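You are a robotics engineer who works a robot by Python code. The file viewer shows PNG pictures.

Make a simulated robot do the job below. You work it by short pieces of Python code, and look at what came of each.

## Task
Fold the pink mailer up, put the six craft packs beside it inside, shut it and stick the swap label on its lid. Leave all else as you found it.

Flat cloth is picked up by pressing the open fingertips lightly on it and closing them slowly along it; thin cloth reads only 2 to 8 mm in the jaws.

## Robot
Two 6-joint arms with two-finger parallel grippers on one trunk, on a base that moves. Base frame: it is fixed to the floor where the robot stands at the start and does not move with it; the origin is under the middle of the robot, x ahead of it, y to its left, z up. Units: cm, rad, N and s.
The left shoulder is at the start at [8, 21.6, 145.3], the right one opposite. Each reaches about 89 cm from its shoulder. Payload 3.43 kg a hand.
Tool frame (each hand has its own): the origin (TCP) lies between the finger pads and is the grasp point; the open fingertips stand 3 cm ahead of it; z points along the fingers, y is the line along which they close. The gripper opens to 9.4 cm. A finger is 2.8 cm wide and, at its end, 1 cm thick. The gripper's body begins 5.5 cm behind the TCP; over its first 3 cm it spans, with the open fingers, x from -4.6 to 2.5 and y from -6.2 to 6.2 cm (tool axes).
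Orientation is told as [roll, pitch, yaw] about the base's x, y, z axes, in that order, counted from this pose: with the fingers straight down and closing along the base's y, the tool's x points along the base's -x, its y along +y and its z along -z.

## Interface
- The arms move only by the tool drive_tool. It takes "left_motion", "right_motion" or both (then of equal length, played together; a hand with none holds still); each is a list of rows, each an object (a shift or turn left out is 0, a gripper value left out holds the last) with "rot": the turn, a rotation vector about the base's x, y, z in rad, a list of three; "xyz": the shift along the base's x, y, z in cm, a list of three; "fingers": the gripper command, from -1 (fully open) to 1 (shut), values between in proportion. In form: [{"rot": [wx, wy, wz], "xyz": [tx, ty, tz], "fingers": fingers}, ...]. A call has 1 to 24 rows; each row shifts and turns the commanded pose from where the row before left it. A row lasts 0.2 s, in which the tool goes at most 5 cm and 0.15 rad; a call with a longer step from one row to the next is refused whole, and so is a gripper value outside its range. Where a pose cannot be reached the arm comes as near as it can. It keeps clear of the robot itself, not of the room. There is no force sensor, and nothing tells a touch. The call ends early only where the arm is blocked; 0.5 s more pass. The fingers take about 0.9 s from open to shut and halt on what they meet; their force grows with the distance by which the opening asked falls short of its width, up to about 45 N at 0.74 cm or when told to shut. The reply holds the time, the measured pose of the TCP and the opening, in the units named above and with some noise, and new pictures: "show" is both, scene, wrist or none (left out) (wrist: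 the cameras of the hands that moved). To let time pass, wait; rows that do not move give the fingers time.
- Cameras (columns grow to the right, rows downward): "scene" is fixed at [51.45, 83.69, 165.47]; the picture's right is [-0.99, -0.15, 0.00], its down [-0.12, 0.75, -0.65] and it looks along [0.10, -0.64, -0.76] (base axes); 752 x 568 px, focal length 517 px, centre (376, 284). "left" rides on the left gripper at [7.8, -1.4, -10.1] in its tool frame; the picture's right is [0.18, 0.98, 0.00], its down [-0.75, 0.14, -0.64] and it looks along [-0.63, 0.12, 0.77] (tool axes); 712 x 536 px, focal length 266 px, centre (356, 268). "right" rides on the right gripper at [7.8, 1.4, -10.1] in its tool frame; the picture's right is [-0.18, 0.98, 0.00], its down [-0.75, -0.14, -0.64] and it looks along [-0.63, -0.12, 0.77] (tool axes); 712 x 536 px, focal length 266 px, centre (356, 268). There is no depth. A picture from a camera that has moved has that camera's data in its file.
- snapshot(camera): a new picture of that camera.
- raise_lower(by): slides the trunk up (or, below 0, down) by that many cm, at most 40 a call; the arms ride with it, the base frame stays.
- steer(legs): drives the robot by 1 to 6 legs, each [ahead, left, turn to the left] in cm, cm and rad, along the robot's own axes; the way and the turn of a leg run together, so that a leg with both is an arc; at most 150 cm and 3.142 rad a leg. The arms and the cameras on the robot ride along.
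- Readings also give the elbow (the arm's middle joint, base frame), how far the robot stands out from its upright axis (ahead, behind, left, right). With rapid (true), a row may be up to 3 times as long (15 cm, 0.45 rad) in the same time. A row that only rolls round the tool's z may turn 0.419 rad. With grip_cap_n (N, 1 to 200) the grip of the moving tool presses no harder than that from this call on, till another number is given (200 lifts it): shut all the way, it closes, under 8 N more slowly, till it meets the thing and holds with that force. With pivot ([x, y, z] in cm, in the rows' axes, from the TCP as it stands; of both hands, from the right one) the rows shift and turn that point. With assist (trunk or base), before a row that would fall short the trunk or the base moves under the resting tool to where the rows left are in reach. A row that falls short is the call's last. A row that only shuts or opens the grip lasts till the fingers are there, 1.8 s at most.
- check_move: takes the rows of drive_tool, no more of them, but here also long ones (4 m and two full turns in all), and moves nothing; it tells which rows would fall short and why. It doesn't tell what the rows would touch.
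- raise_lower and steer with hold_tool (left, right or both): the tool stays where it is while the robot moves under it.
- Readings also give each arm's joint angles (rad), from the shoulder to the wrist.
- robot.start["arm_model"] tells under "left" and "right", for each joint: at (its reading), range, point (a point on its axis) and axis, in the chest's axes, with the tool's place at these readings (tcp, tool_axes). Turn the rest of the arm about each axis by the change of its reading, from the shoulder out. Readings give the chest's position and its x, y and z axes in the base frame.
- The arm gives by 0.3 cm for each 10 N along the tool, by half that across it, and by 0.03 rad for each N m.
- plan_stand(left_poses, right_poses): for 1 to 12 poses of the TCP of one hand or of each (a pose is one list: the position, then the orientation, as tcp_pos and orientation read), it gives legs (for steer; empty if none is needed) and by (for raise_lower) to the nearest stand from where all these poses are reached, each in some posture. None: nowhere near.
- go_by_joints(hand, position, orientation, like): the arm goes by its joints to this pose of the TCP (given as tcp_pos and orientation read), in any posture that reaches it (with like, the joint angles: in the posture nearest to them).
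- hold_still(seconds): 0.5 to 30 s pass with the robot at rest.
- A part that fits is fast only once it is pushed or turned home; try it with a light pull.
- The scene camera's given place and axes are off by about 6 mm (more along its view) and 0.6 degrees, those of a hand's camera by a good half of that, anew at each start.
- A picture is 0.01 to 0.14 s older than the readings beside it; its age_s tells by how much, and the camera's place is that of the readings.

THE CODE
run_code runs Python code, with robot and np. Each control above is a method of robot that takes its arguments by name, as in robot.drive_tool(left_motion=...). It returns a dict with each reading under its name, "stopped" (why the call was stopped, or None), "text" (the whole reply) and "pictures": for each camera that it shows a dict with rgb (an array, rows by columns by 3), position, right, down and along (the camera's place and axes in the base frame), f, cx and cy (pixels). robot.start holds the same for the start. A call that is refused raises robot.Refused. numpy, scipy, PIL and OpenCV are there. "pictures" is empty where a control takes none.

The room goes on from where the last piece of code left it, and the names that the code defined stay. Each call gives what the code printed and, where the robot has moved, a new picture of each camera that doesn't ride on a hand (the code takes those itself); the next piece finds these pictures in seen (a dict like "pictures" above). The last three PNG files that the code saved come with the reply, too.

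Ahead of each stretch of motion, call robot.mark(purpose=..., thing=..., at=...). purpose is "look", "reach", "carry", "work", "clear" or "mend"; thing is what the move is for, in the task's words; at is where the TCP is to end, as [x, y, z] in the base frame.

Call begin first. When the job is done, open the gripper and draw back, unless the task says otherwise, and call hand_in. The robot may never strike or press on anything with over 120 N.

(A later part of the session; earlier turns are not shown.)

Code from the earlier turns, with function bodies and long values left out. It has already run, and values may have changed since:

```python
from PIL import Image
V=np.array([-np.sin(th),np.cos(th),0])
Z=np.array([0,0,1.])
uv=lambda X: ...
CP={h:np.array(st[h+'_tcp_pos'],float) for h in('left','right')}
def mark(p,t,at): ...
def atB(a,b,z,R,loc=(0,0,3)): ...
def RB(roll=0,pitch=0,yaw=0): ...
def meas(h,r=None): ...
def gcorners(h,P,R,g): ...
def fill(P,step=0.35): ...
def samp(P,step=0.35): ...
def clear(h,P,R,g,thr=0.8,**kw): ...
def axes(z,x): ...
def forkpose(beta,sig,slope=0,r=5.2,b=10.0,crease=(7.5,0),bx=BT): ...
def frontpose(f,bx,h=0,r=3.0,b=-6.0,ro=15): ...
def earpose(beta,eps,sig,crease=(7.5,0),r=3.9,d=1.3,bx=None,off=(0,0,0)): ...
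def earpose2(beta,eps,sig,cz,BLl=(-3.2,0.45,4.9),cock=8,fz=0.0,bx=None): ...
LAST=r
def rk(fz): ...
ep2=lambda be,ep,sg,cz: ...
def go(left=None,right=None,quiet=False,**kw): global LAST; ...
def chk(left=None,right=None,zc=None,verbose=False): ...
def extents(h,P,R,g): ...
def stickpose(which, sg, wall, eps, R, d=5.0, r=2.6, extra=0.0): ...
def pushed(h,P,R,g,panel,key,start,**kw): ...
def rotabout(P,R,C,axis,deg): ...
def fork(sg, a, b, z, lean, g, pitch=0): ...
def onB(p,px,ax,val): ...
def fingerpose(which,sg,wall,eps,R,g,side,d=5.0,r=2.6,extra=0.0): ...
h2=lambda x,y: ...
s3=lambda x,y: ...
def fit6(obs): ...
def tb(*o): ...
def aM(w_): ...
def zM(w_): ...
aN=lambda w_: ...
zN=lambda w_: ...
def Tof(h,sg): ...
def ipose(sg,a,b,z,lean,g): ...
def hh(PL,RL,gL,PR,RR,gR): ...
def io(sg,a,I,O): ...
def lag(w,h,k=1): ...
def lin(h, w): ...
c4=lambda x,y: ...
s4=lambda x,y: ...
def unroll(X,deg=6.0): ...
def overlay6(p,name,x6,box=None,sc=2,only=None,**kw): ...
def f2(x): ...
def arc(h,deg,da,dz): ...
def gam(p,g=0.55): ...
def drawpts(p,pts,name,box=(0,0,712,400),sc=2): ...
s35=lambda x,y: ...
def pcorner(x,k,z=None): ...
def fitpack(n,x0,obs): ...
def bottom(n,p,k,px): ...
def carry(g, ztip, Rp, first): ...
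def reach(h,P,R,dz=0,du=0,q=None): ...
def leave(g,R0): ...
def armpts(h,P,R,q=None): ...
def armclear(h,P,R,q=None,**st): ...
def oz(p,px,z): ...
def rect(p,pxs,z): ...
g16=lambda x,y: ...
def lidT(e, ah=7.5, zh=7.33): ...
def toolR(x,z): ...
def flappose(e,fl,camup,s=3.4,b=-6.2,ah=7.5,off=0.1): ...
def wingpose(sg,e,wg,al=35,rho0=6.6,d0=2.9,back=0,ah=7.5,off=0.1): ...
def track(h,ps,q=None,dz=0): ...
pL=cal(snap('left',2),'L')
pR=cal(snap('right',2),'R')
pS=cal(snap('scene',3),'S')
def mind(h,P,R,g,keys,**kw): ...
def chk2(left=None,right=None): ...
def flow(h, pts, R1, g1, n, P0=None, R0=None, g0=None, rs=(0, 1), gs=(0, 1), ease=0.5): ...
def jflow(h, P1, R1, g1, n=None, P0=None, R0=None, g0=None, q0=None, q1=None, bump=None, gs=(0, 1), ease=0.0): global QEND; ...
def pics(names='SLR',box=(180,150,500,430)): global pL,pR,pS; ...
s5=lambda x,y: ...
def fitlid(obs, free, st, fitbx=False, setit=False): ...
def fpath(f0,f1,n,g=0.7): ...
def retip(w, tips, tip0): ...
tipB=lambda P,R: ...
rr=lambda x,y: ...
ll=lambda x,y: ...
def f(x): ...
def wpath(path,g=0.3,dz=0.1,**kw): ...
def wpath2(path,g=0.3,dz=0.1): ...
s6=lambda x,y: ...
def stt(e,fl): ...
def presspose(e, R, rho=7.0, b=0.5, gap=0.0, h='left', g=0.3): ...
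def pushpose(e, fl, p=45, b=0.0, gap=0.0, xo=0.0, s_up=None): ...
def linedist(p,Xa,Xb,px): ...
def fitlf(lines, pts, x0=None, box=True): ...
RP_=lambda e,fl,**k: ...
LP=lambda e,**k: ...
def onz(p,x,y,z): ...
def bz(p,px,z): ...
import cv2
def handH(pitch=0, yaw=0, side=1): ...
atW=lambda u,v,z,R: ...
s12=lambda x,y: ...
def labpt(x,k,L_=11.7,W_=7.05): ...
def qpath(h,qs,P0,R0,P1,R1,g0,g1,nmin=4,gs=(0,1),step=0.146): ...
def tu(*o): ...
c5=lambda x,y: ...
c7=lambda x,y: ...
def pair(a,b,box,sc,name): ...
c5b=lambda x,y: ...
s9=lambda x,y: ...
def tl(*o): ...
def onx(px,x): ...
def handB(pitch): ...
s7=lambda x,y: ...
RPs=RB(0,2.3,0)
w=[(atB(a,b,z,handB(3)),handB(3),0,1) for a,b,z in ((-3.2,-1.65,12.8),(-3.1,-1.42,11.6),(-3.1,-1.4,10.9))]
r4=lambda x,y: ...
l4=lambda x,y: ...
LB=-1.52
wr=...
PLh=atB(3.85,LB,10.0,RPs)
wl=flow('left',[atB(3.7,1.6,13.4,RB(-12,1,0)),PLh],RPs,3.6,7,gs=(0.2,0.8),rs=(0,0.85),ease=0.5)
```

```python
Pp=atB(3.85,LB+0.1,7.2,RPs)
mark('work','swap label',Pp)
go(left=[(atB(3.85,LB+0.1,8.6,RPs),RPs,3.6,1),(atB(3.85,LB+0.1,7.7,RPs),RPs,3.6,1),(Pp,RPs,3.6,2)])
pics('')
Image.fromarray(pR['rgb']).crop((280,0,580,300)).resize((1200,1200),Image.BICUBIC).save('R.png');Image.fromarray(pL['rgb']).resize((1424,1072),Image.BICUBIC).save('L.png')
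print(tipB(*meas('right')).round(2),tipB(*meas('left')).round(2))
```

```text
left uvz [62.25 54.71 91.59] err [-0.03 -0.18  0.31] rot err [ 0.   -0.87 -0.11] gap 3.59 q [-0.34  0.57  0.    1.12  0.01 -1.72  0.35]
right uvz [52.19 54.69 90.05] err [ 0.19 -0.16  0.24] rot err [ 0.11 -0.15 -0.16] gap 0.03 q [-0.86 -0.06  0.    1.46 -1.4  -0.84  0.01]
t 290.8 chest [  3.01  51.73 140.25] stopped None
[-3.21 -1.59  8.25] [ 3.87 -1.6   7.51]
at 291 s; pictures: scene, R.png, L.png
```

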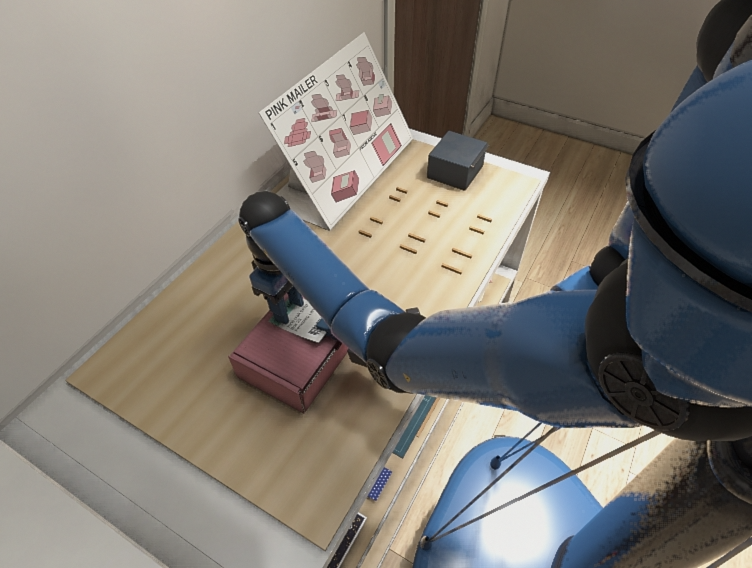

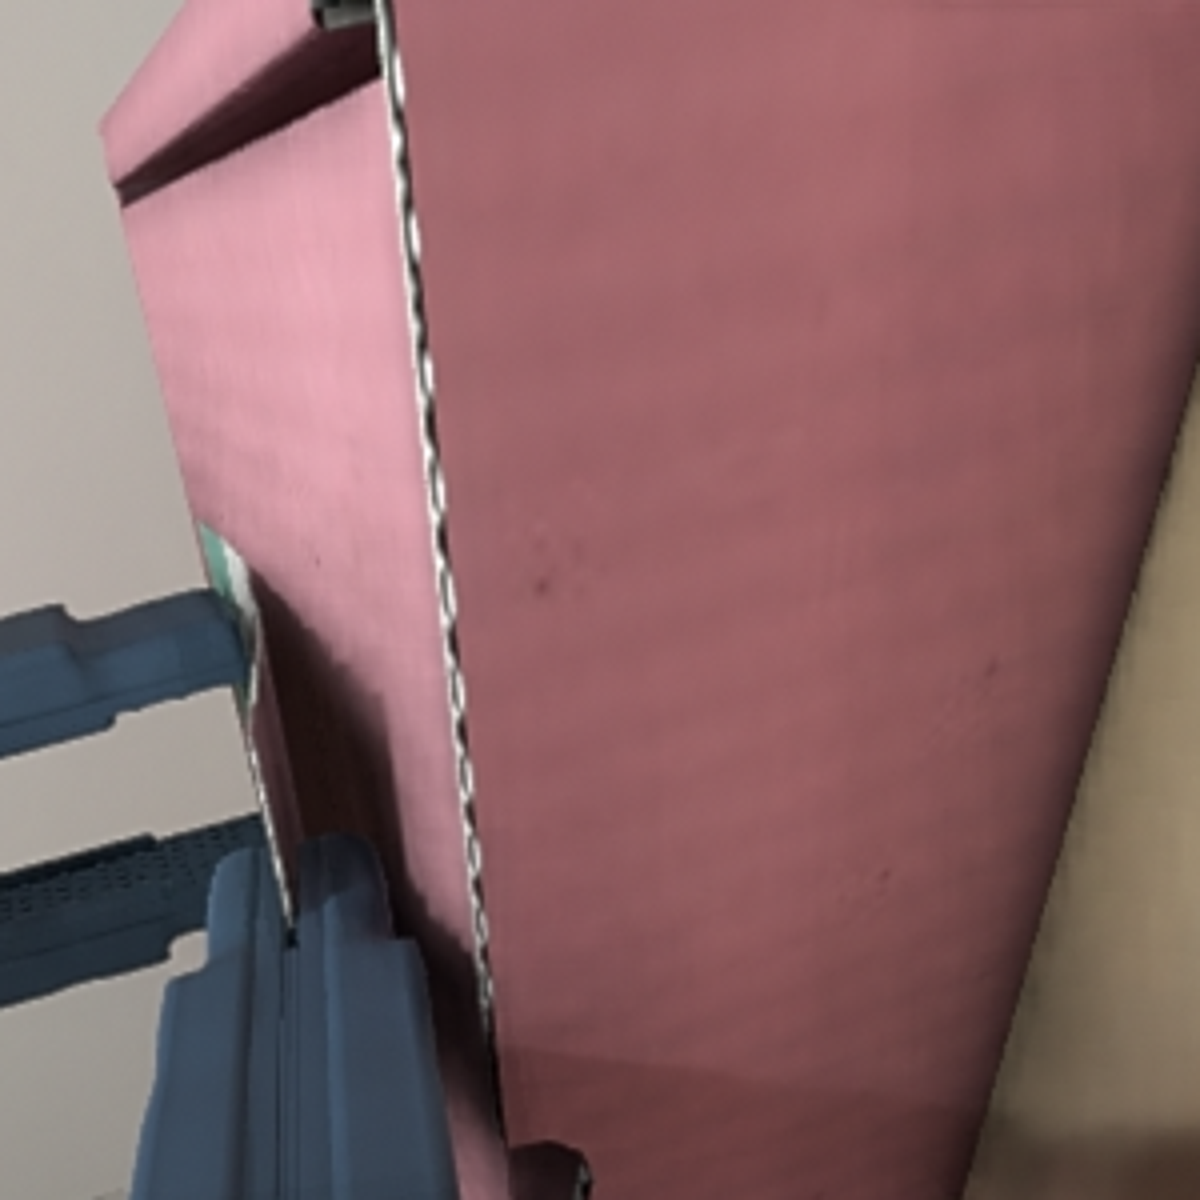

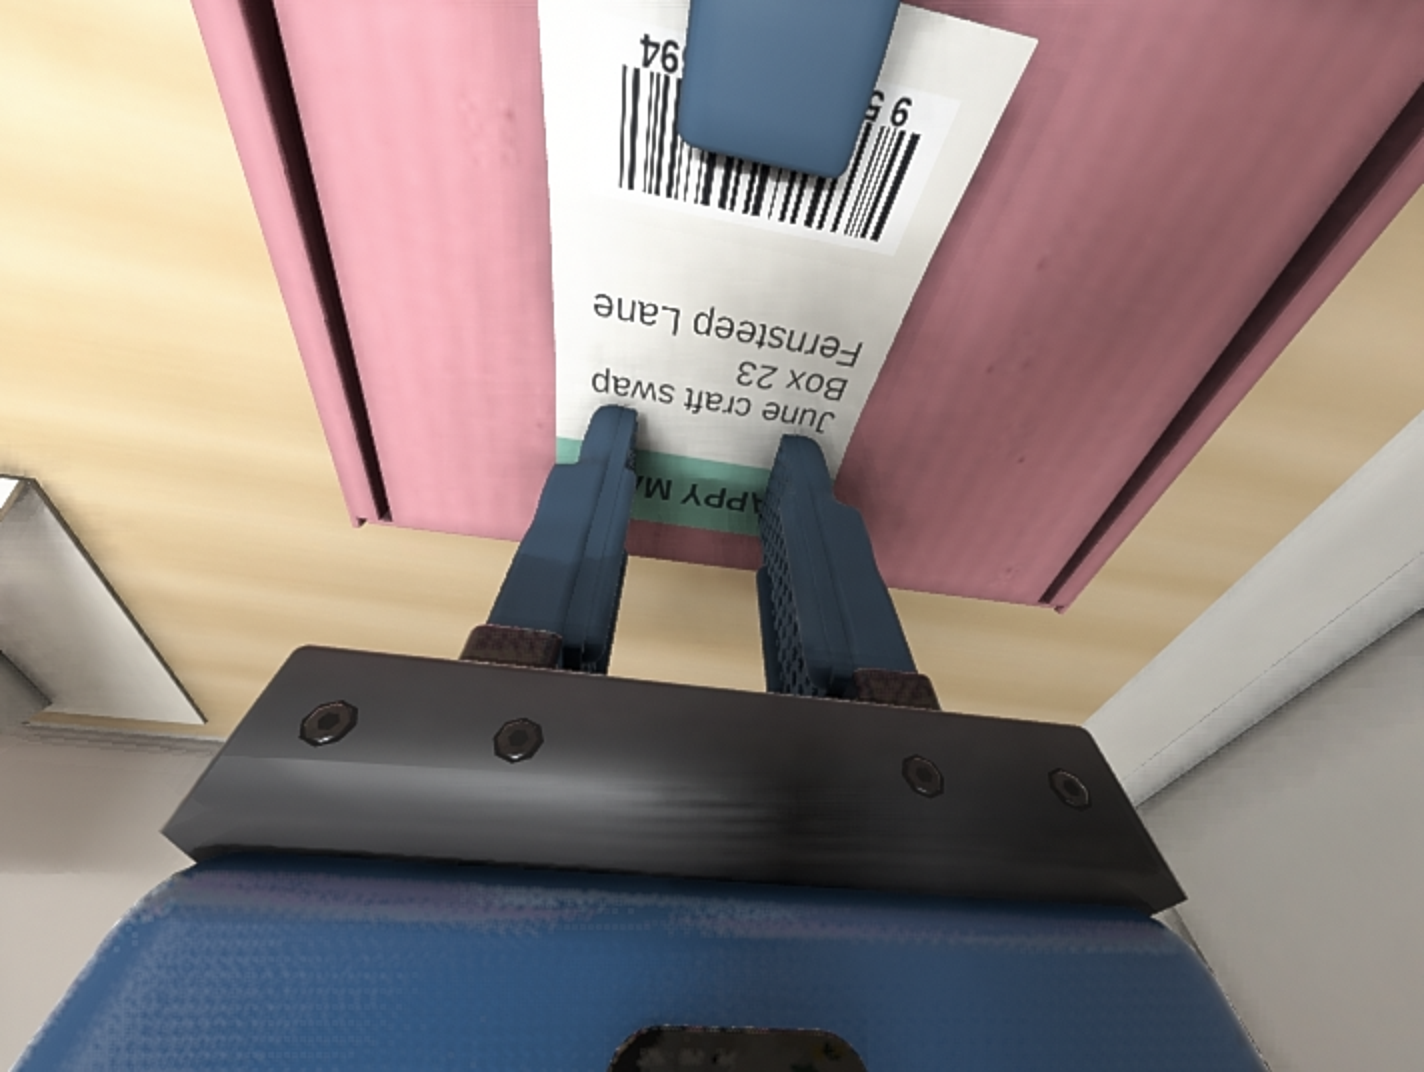

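```python
R14=handB(14);P0=CP['right']+0.25*Z;zr=R14[:,2]
Rend=handB(22);Pend=atB(-9.5,-12.0,11.5,Rend)
w1=[(P0,R14,0.7,1),(P0,R14,0.7,2)]
w2=[(P0-1.2*zr,R14,0.7,1),(P0-2.8*zr,R14,0.7,1)]+flow('right',[atB(-8.6,-4.5,10.4,handB(16)),Pend],Rend,4.0,5,P0=P0-2.8*zr,R0=R14,g0=0.7,gs=(0.4,1),ease=0.3)
for P,R,g,n in w2: print(tipB(P,R).round(1),round(g,1),clear('right',P+0.25*Z,R,g,1.0,**stt(-2.5,90)),uv(P-20.5*R[:,2]).round(0))
for a in (0,-3.8): print(hh(atB(a,LB,7.2,RPs),RPs,3.6,Pend,Rend,4.0))
if chk(right=w1+w2):
    mark('clear','swap label',Pend)
    go(right=w1,quiet=True);print('gap',LAST['right_finger_gap'])
    if LAST['right_finger_gap']>0.45: go(right=w2)
pics('')
Image.fromarray(pR['rgb']).resize((1424,1072),Image.BICUBIC).save('R.png');Image.fromarray(pL['rgb']).resize((1424,1072),Image.BICUBIC).save('L.png')
```

```text
[-4.6 -1.4  8.5] 0.7 ['front-f+1 0.6', 'lid-f+1 0.8'] [31. 55. 95.]
[-6.1 -1.4  8.9] 0.7 [] [29. 55. 96.]
[-7.5 -2.8  9.7] 0.7 [] [28. 53. 97.]
[-8.8 -4.8 10.4] 0.7 [] [27. 51. 98.]
[-9.4 -7.3 11. ] 1.8 [] [ 27.  49. 100.]
[-9.5 -9.9 11.3] 2.9 [] [ 27.  46. 101.]
[ -9.5 -12.   11.5] 4.0 [] [ 27.  44. 101.]
6.6
4.8
right 10 rows; max err 0.0 at 3 qmin [-0.93 -0.39  0.    1.46 -1.39 -0.93 -0.4 ] qmax [-0.72 -0.05  0.    1.95 -1.02 -0.79  0.  ] maxstep 0.11
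every row is in reach
gap 0.63
left uvz [62.25 54.7  91.58] err [-0.02 -0.19  0.3 ] rot err [-0.06 -0.92 -0.23] gap 3.59 q [-0.34  0.57  0.    1.12  0.01 -1.72  0.35]
right uvz [46.08 44.   94.02] err [ 0.02 -0.26  0.32] rot err [ 0.   -0.07 -0.16] gap 4.01 q [-0.72 -0.4   0.    1.97 -1.02 -0.8  -0.41]
t 294.5 chest [  3.    51.73 140.23] stopped None
at 294 s; pictures: scene, R.png, L.png
```

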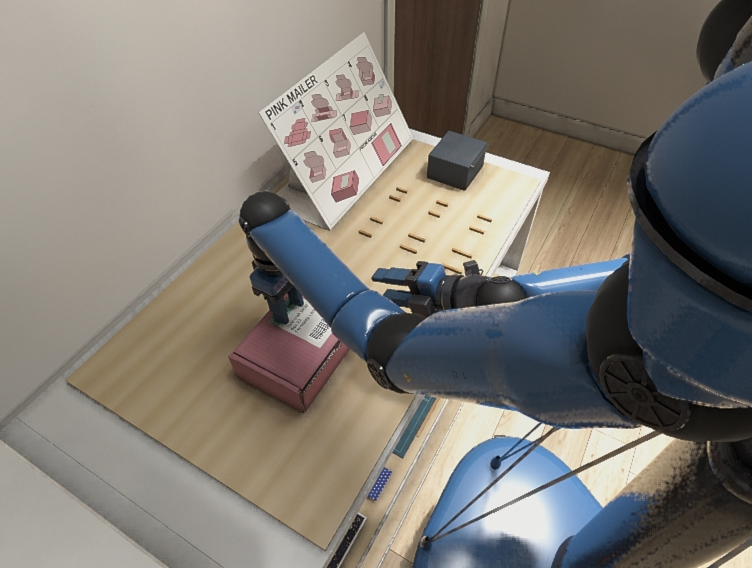

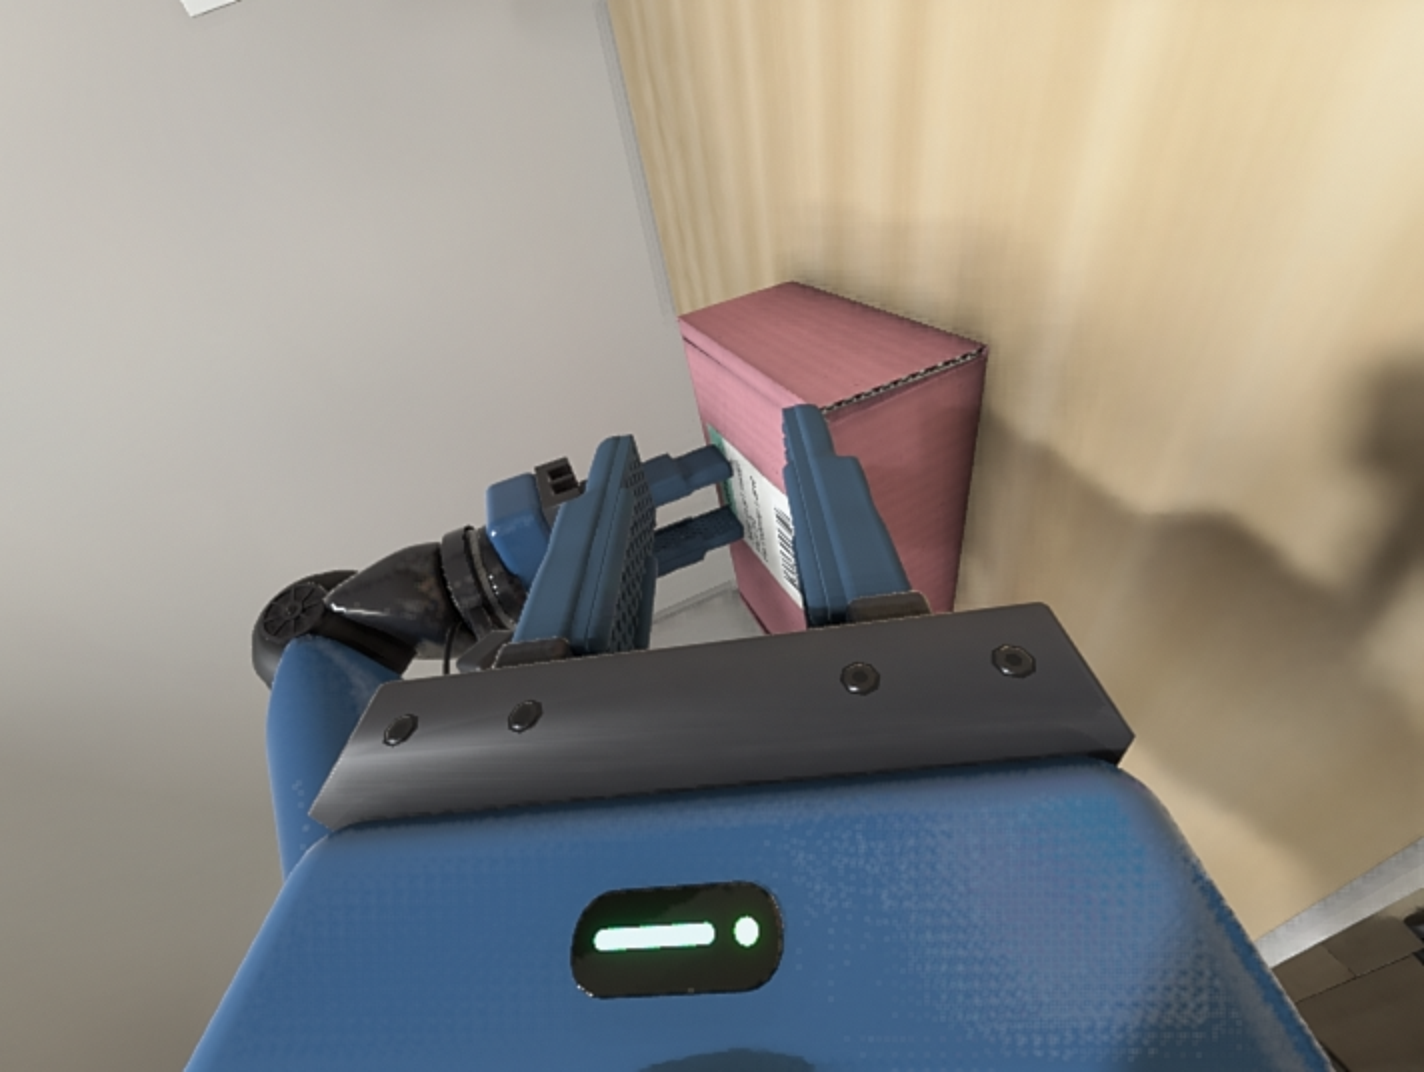

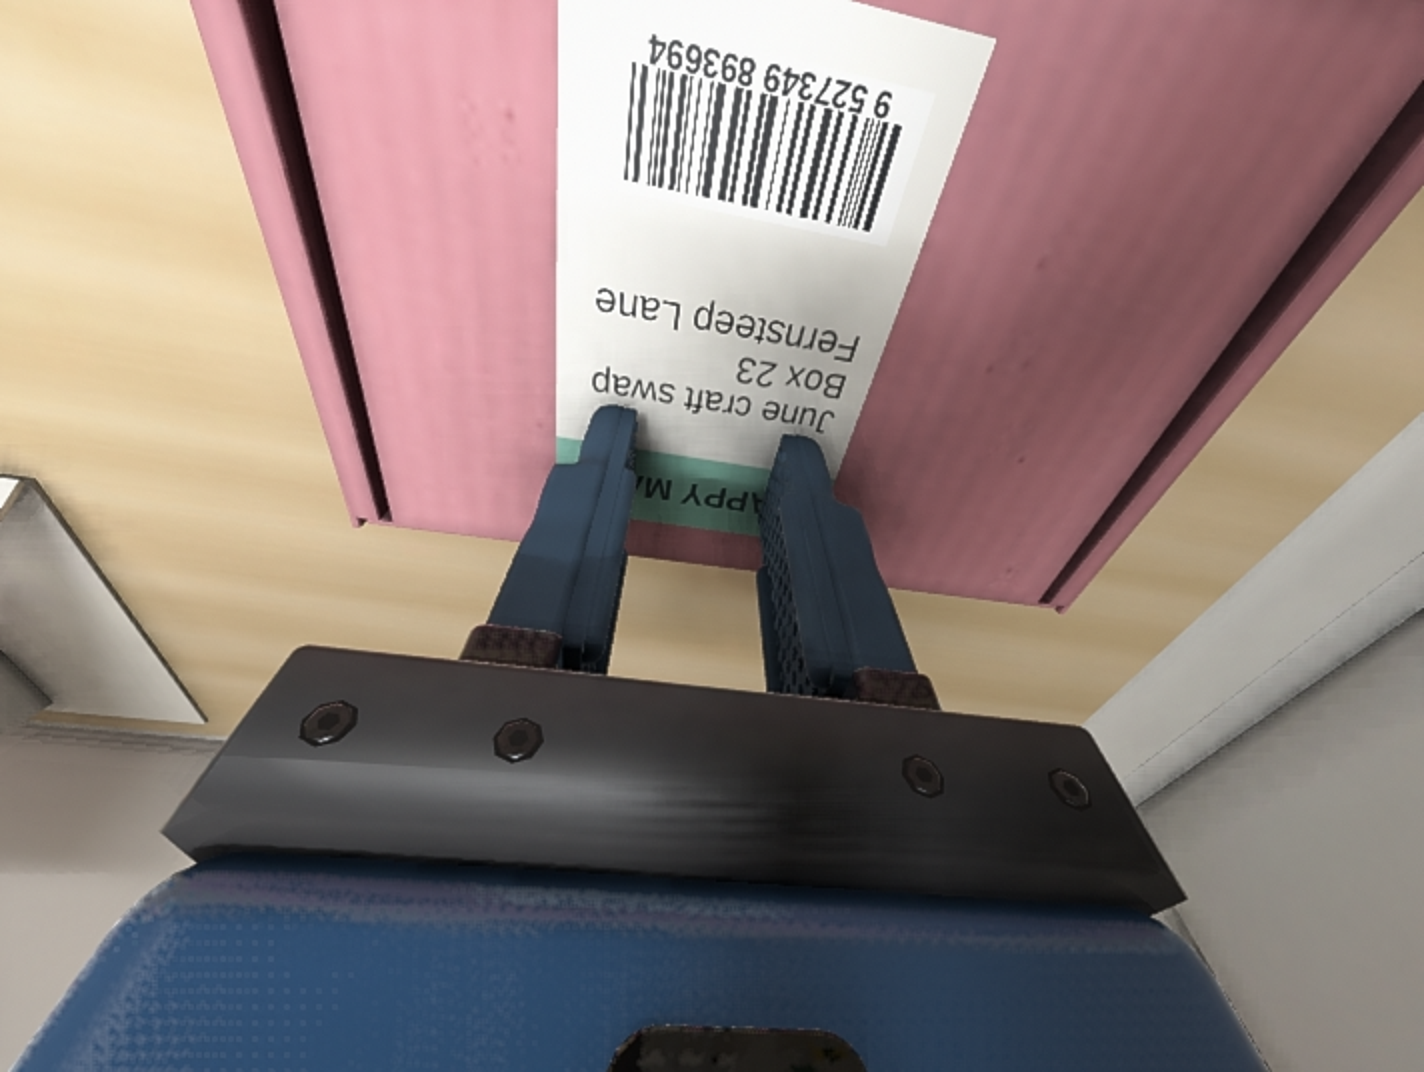

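```python
zs=lambda a:7.51+(a-3.87)*0.045
b_=LB+0.1;a0=3.85
for a in (1.1,-1.6,-4.2):
    w=[(atB(a0-0.15,b_,zs(a0)+0.9,RPs),RPs,3.6,1),(atB(a+0.1,b_,zs(a)+1.0,RPs),RPs,3.6,1),(atB(a,b_,zs(a)+0.25,RPs),RPs,3.6,1),(atB(a,b_,zs(a)-0.25,RPs),RPs,3.6,1),(None,None,3.6,1)]
    mark('work','swap label',w[3][0])
    go(left=w,quiet=True);t=tipB(*meas('left'));print(a,t.round(2),'give',round(t[2]-(zs(a)-0.25),2));a0=a
pics('')
Image.fromarray(pR['rgb']).crop((300,120,540,340)).resize((1200,1100),Image.BICUBIC).save('R.png');Image.fromarray(pL['rgb']).resize((1424,1072),Image.BICUBIC).save('L.png')
```

```text
1.1 [ 1.15 -1.72  7.43] give 0.3
-1.6 [-1.71 -1.64  7.32] give 0.31
-4.2 [-4.37 -1.57  7.19] give 0.29
at 298 s; pictures: scene, R.png, L.png
```

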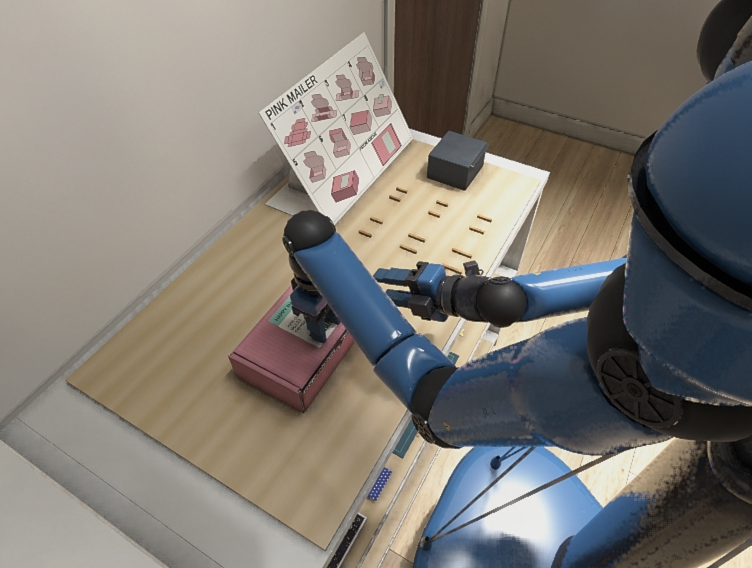

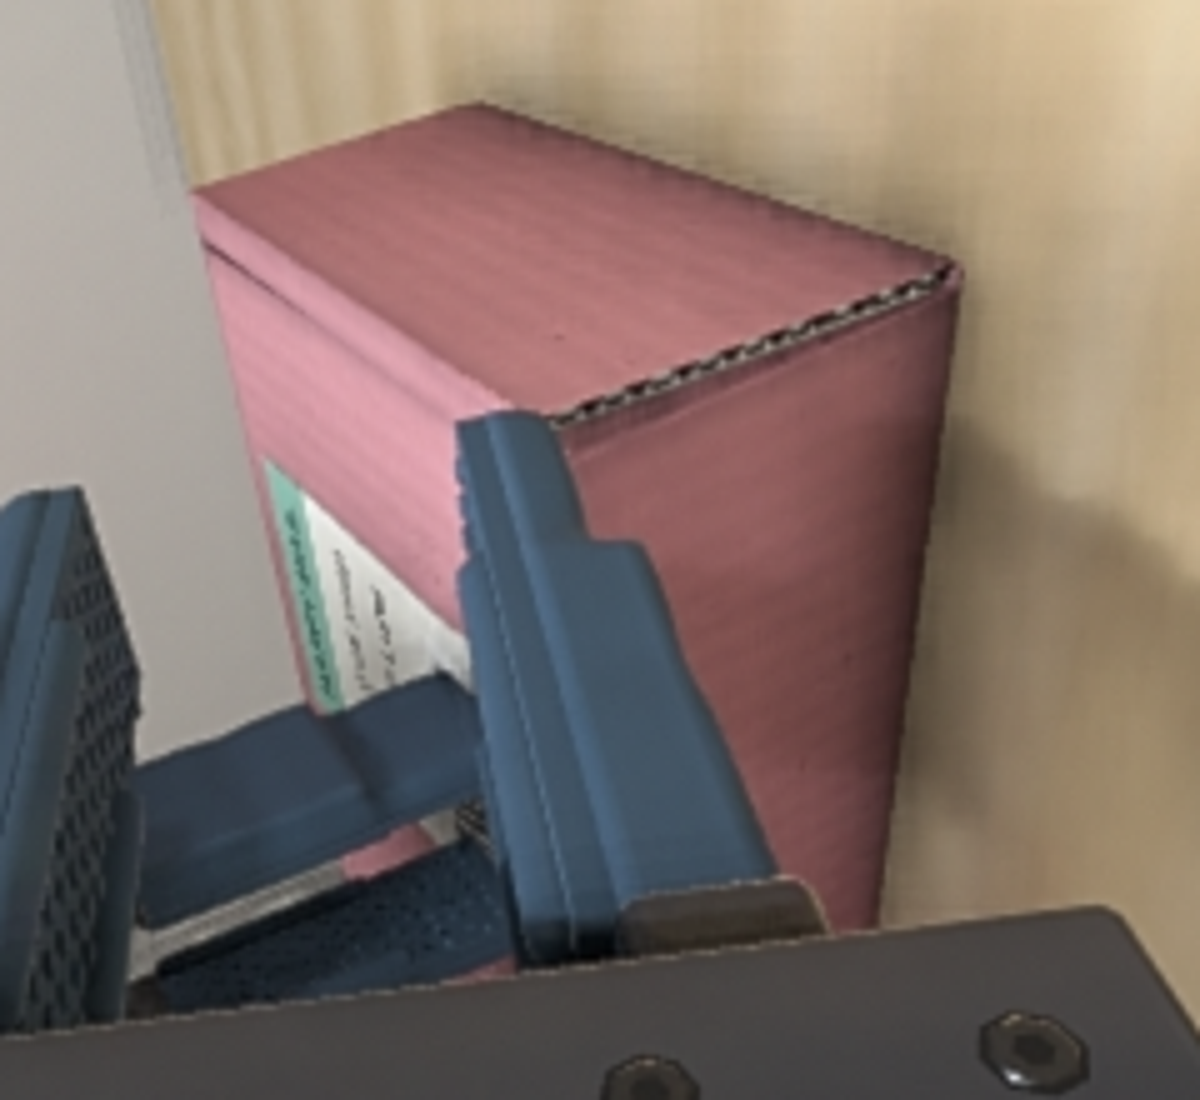

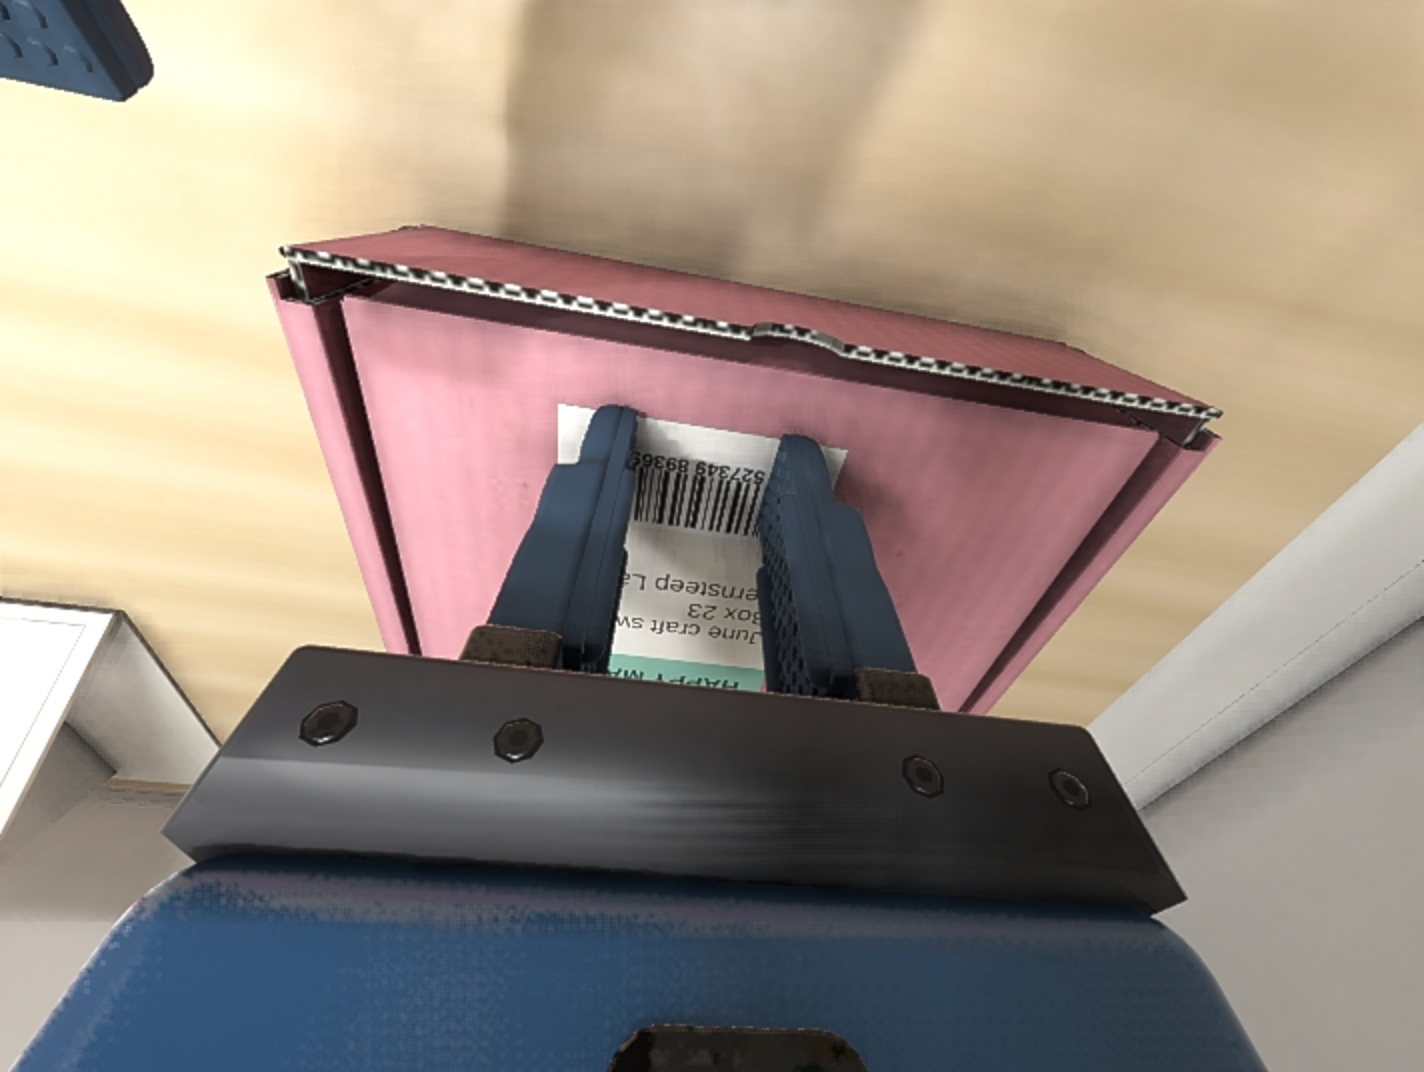

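```python
RLe=RB(-12,-28,0);PLe=atB(-8.5,14.0,18.0,RLe)
wl=flow('left',[CP['left']+2.5*Z+0.3*V,atB(-6.0,5.0,15.0,RB(-6,-14,0)),PLe],RLe,9.4,8,rs=(0.12,1),gs=(0.3,0.8),ease=0.4)
RRe=handB(30);PRe=atB(-9.5,-21.0,16.5,RRe)
wr=flow('right',[PRe],RRe,9.4,8,gs=(0.3,0.8),ease=0.6)
for l,r in zip(wl,wr): print(tipB(*l[:2]).round(1),clear('left',*l[:3],1.5,**stt(-2.2,90)),clear('right',*r[:3],1.5,**stt(-2.2,90)),hh(*l[:3],*r[:3]))
if chk(left=wl,right=wr):
    mark('clear','pink mailer',PLe)
    go(left=wl,right=wr)
pics('')
Image.fromarray(pS['rgb']).resize((1504,1136),Image.BICUBIC).save('S.png');Image.fromarray(pL['rgb']).resize((1424,1072),Image.BICUBIC).save('L.png');Image.fromarray(pR['rgb']).resize((1424,1072),Image.BICUBIC).save('R.png')
```

```text
[-4.2 -1.2  8.9] [] [] 5.8
[-4.3 -0.4 11.1] [] [] 7.5
[-5.   1.7 13.1] [] [] 10.3
[-5.9  4.5 14.7] [] [] 13.8
[-6.9  7.4 15.9] [] [] 17.3
[-7.6 10.  16.8] [] [] 20.3
[-8.1 12.3 17.5] [] [] 23.0
[-8.5 14.  18. ] [] [] 25.3
left 8 rows; max err 0.0 at 2 qmin [-0.39 -0.1   0.    1.52  0.02 -1.93 -0.02] qmax [ 0.07  0.35  0.    2.3   0.24 -1.71  0.4 ] maxstep 0.16
right 8 rows; max err 0.0 at 0 qmin [-0.69 -0.49  0.    1.98 -0.97 -0.79 -1.18] qmax [-0.29 -0.4   0.    2.26 -0.35 -0.73 -0.46] maxstep 0.13
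every row is in reach
left uvz [ 48.28  70.67 101.4 ] err [-0.09 -0.22 -0.27] rot err [ 0.28 -0.7   0.09] gap 9.37 q [ 0.06 -0.12  0.    2.31  0.23 -1.69 -0.02]
right uvz [46.18 34.99 99.47] err [-0.1  -0.27  0.39] rot err [ 0.12 -0.27 -0.16] gap 9.35 q [-0.28 -0.49  0.    2.27 -0.34 -0.78 -1.18]
t 300.6 chest [  3.24  51.8  140.32] stopped None
at 301 s; pictures: scene, S.png, L.png, R.png
```

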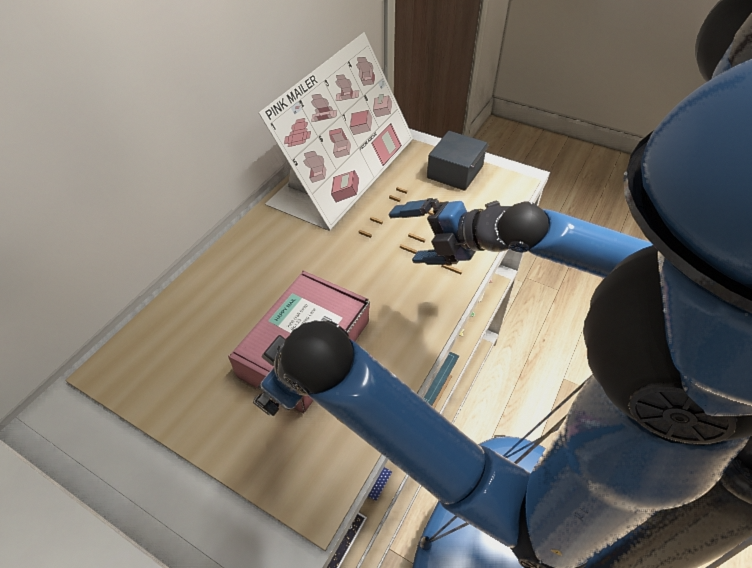

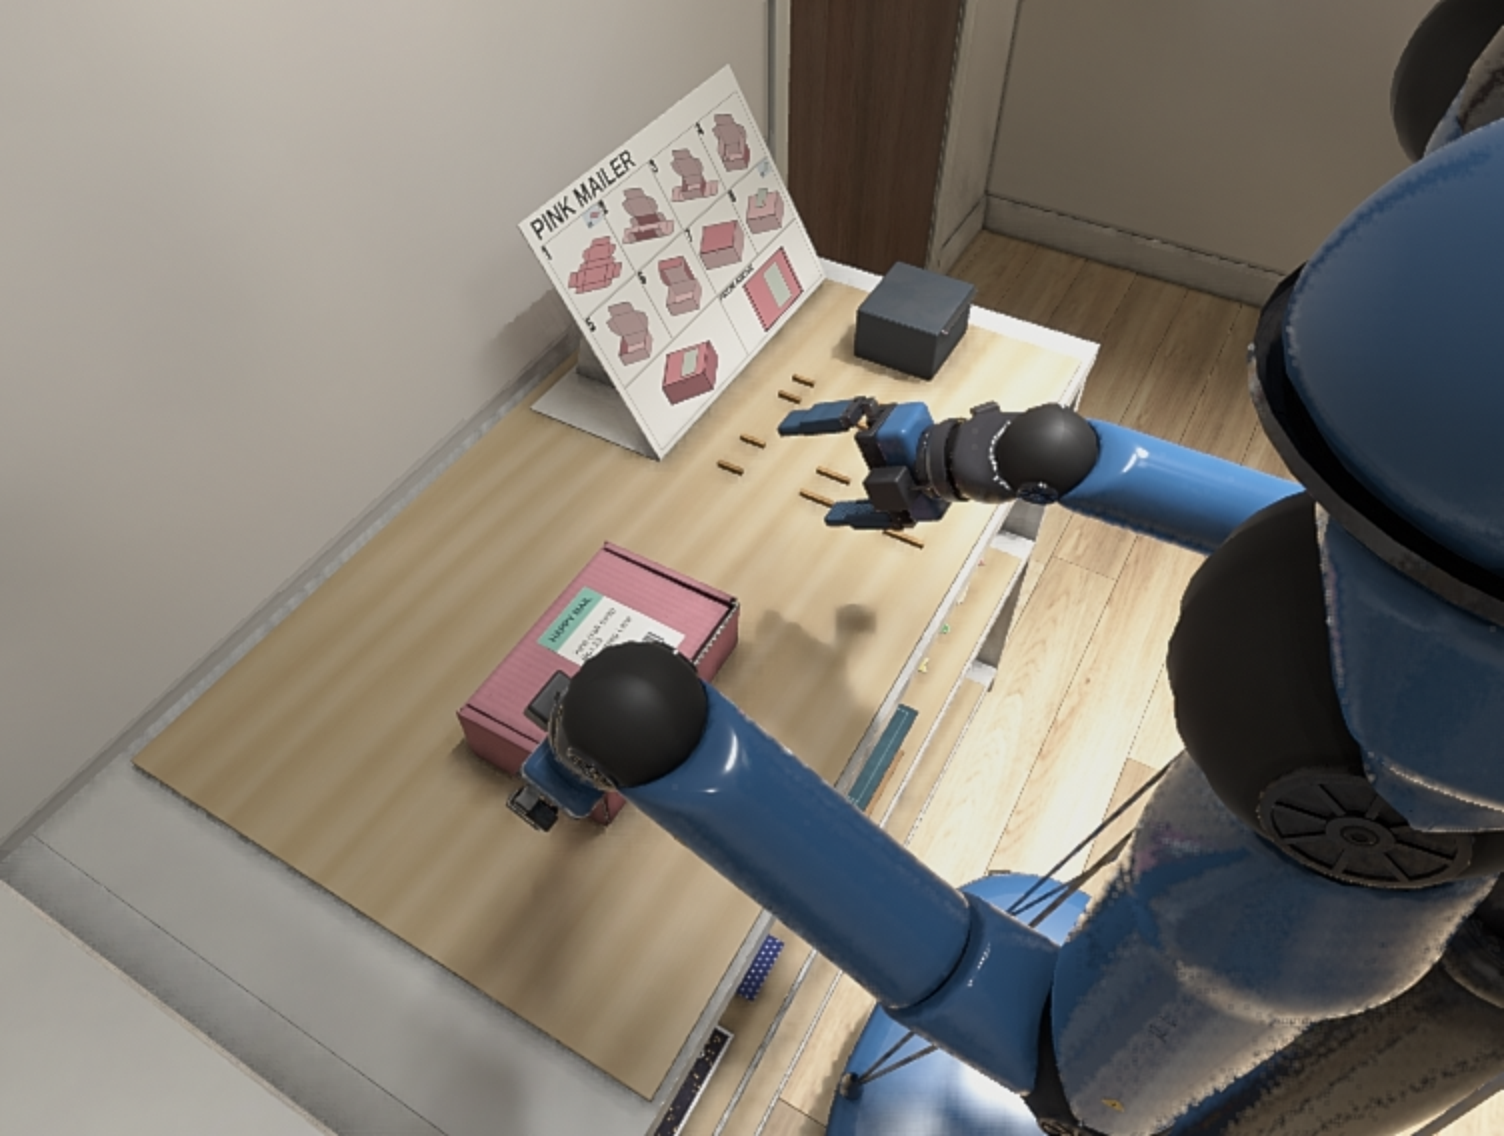

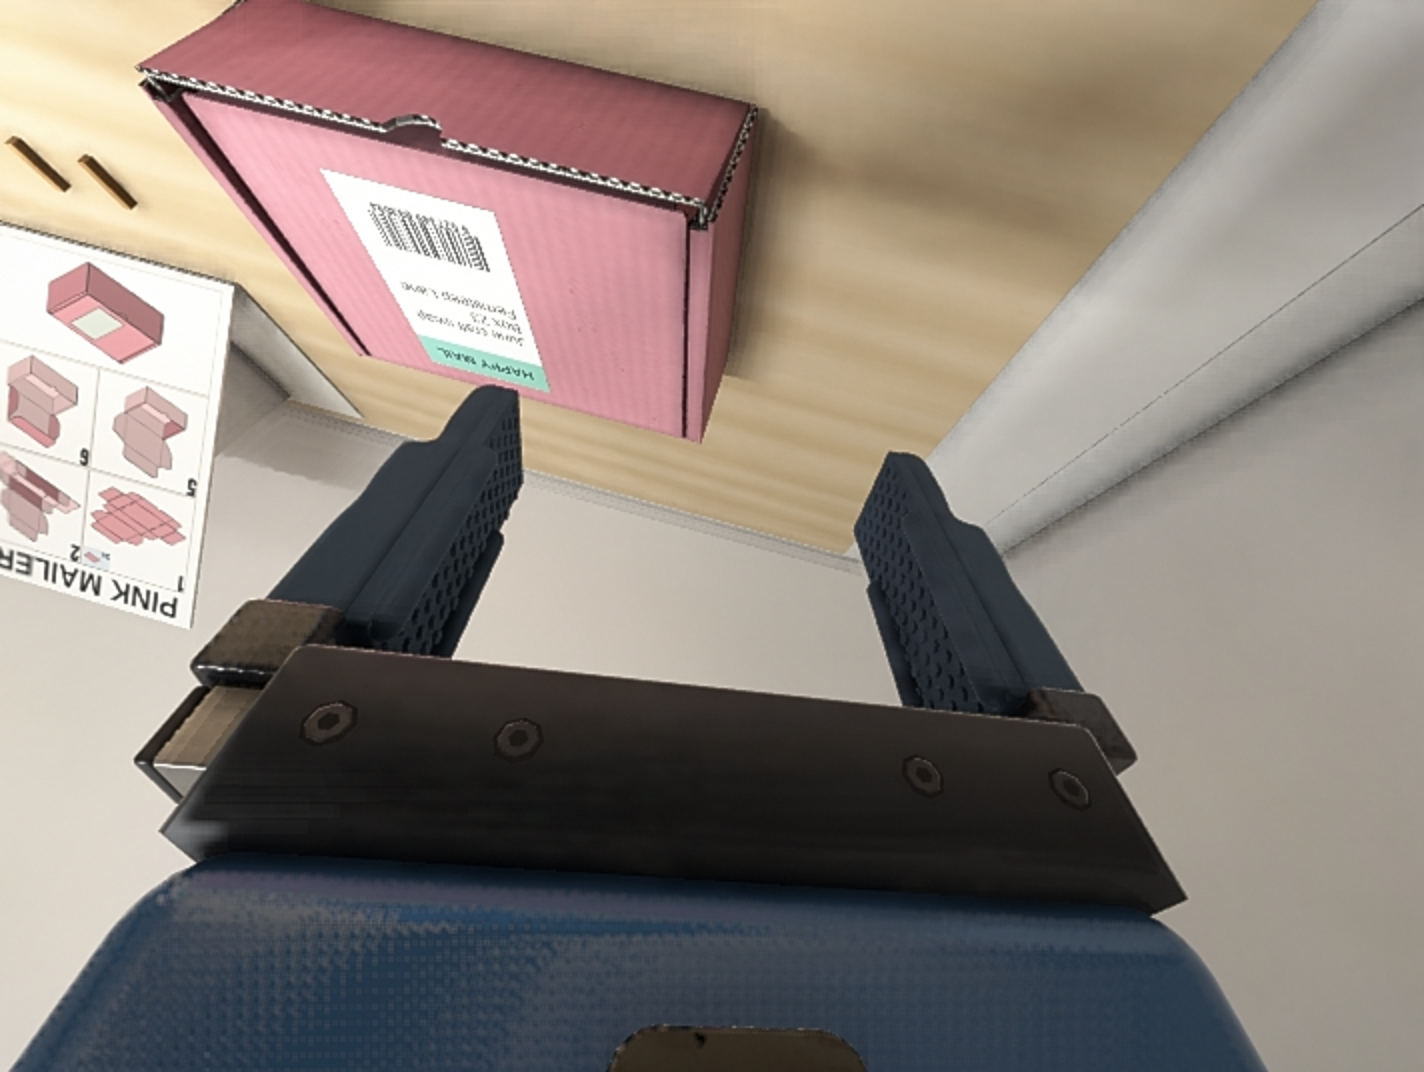

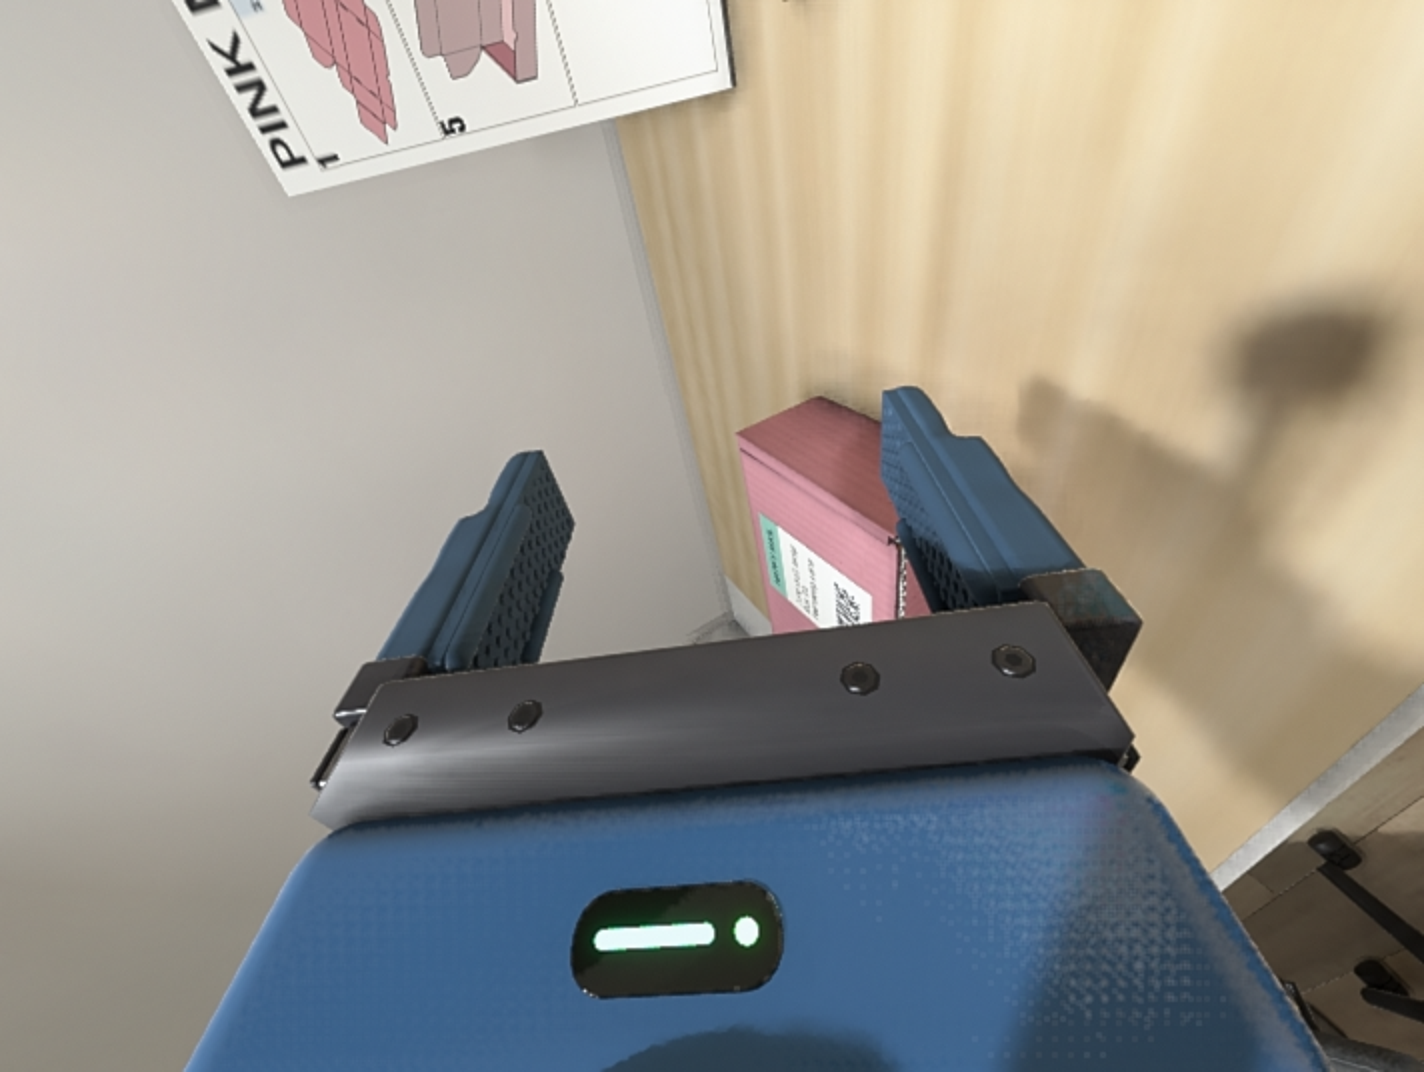

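```python
pL0=pL
LAST=robot.hold_still(seconds=3)
pics('')
pair(pL0,pL,(50,0,400,240),2.3,'L.png')
s0=robot.start['pictures']['scene']
pair(s0,pS,(40,10,600,568),1.45,'S.png')
H=cv2.getPerspectiveTransform(np.float32([(181,92),(686,212),(684,437),(371,355)]),np.float32([(-7.25,-10.4),(-7.25,10.4),(7.25,10.4),(7.25,-10.4)]))
print('label corners on lid',cv2.perspectiveTransform(np.float32([[(320,169),(494,212),(551,392),(431,360)]]),H).round(1))
print('diff',np.abs(pL0['rgb'][:230,60:390].astype(float)-pL['rgb'][:230,60:390]).mean())
```

```text
label corners on lid [[[-5.3 -5.7]
  [-5.3  2.1]
  [ 6.2  2. ]
  [ 6.1 -5.8]]]
diff 3.7399341238471675
at 304 s; pictures: scene, L.png, S.png
```

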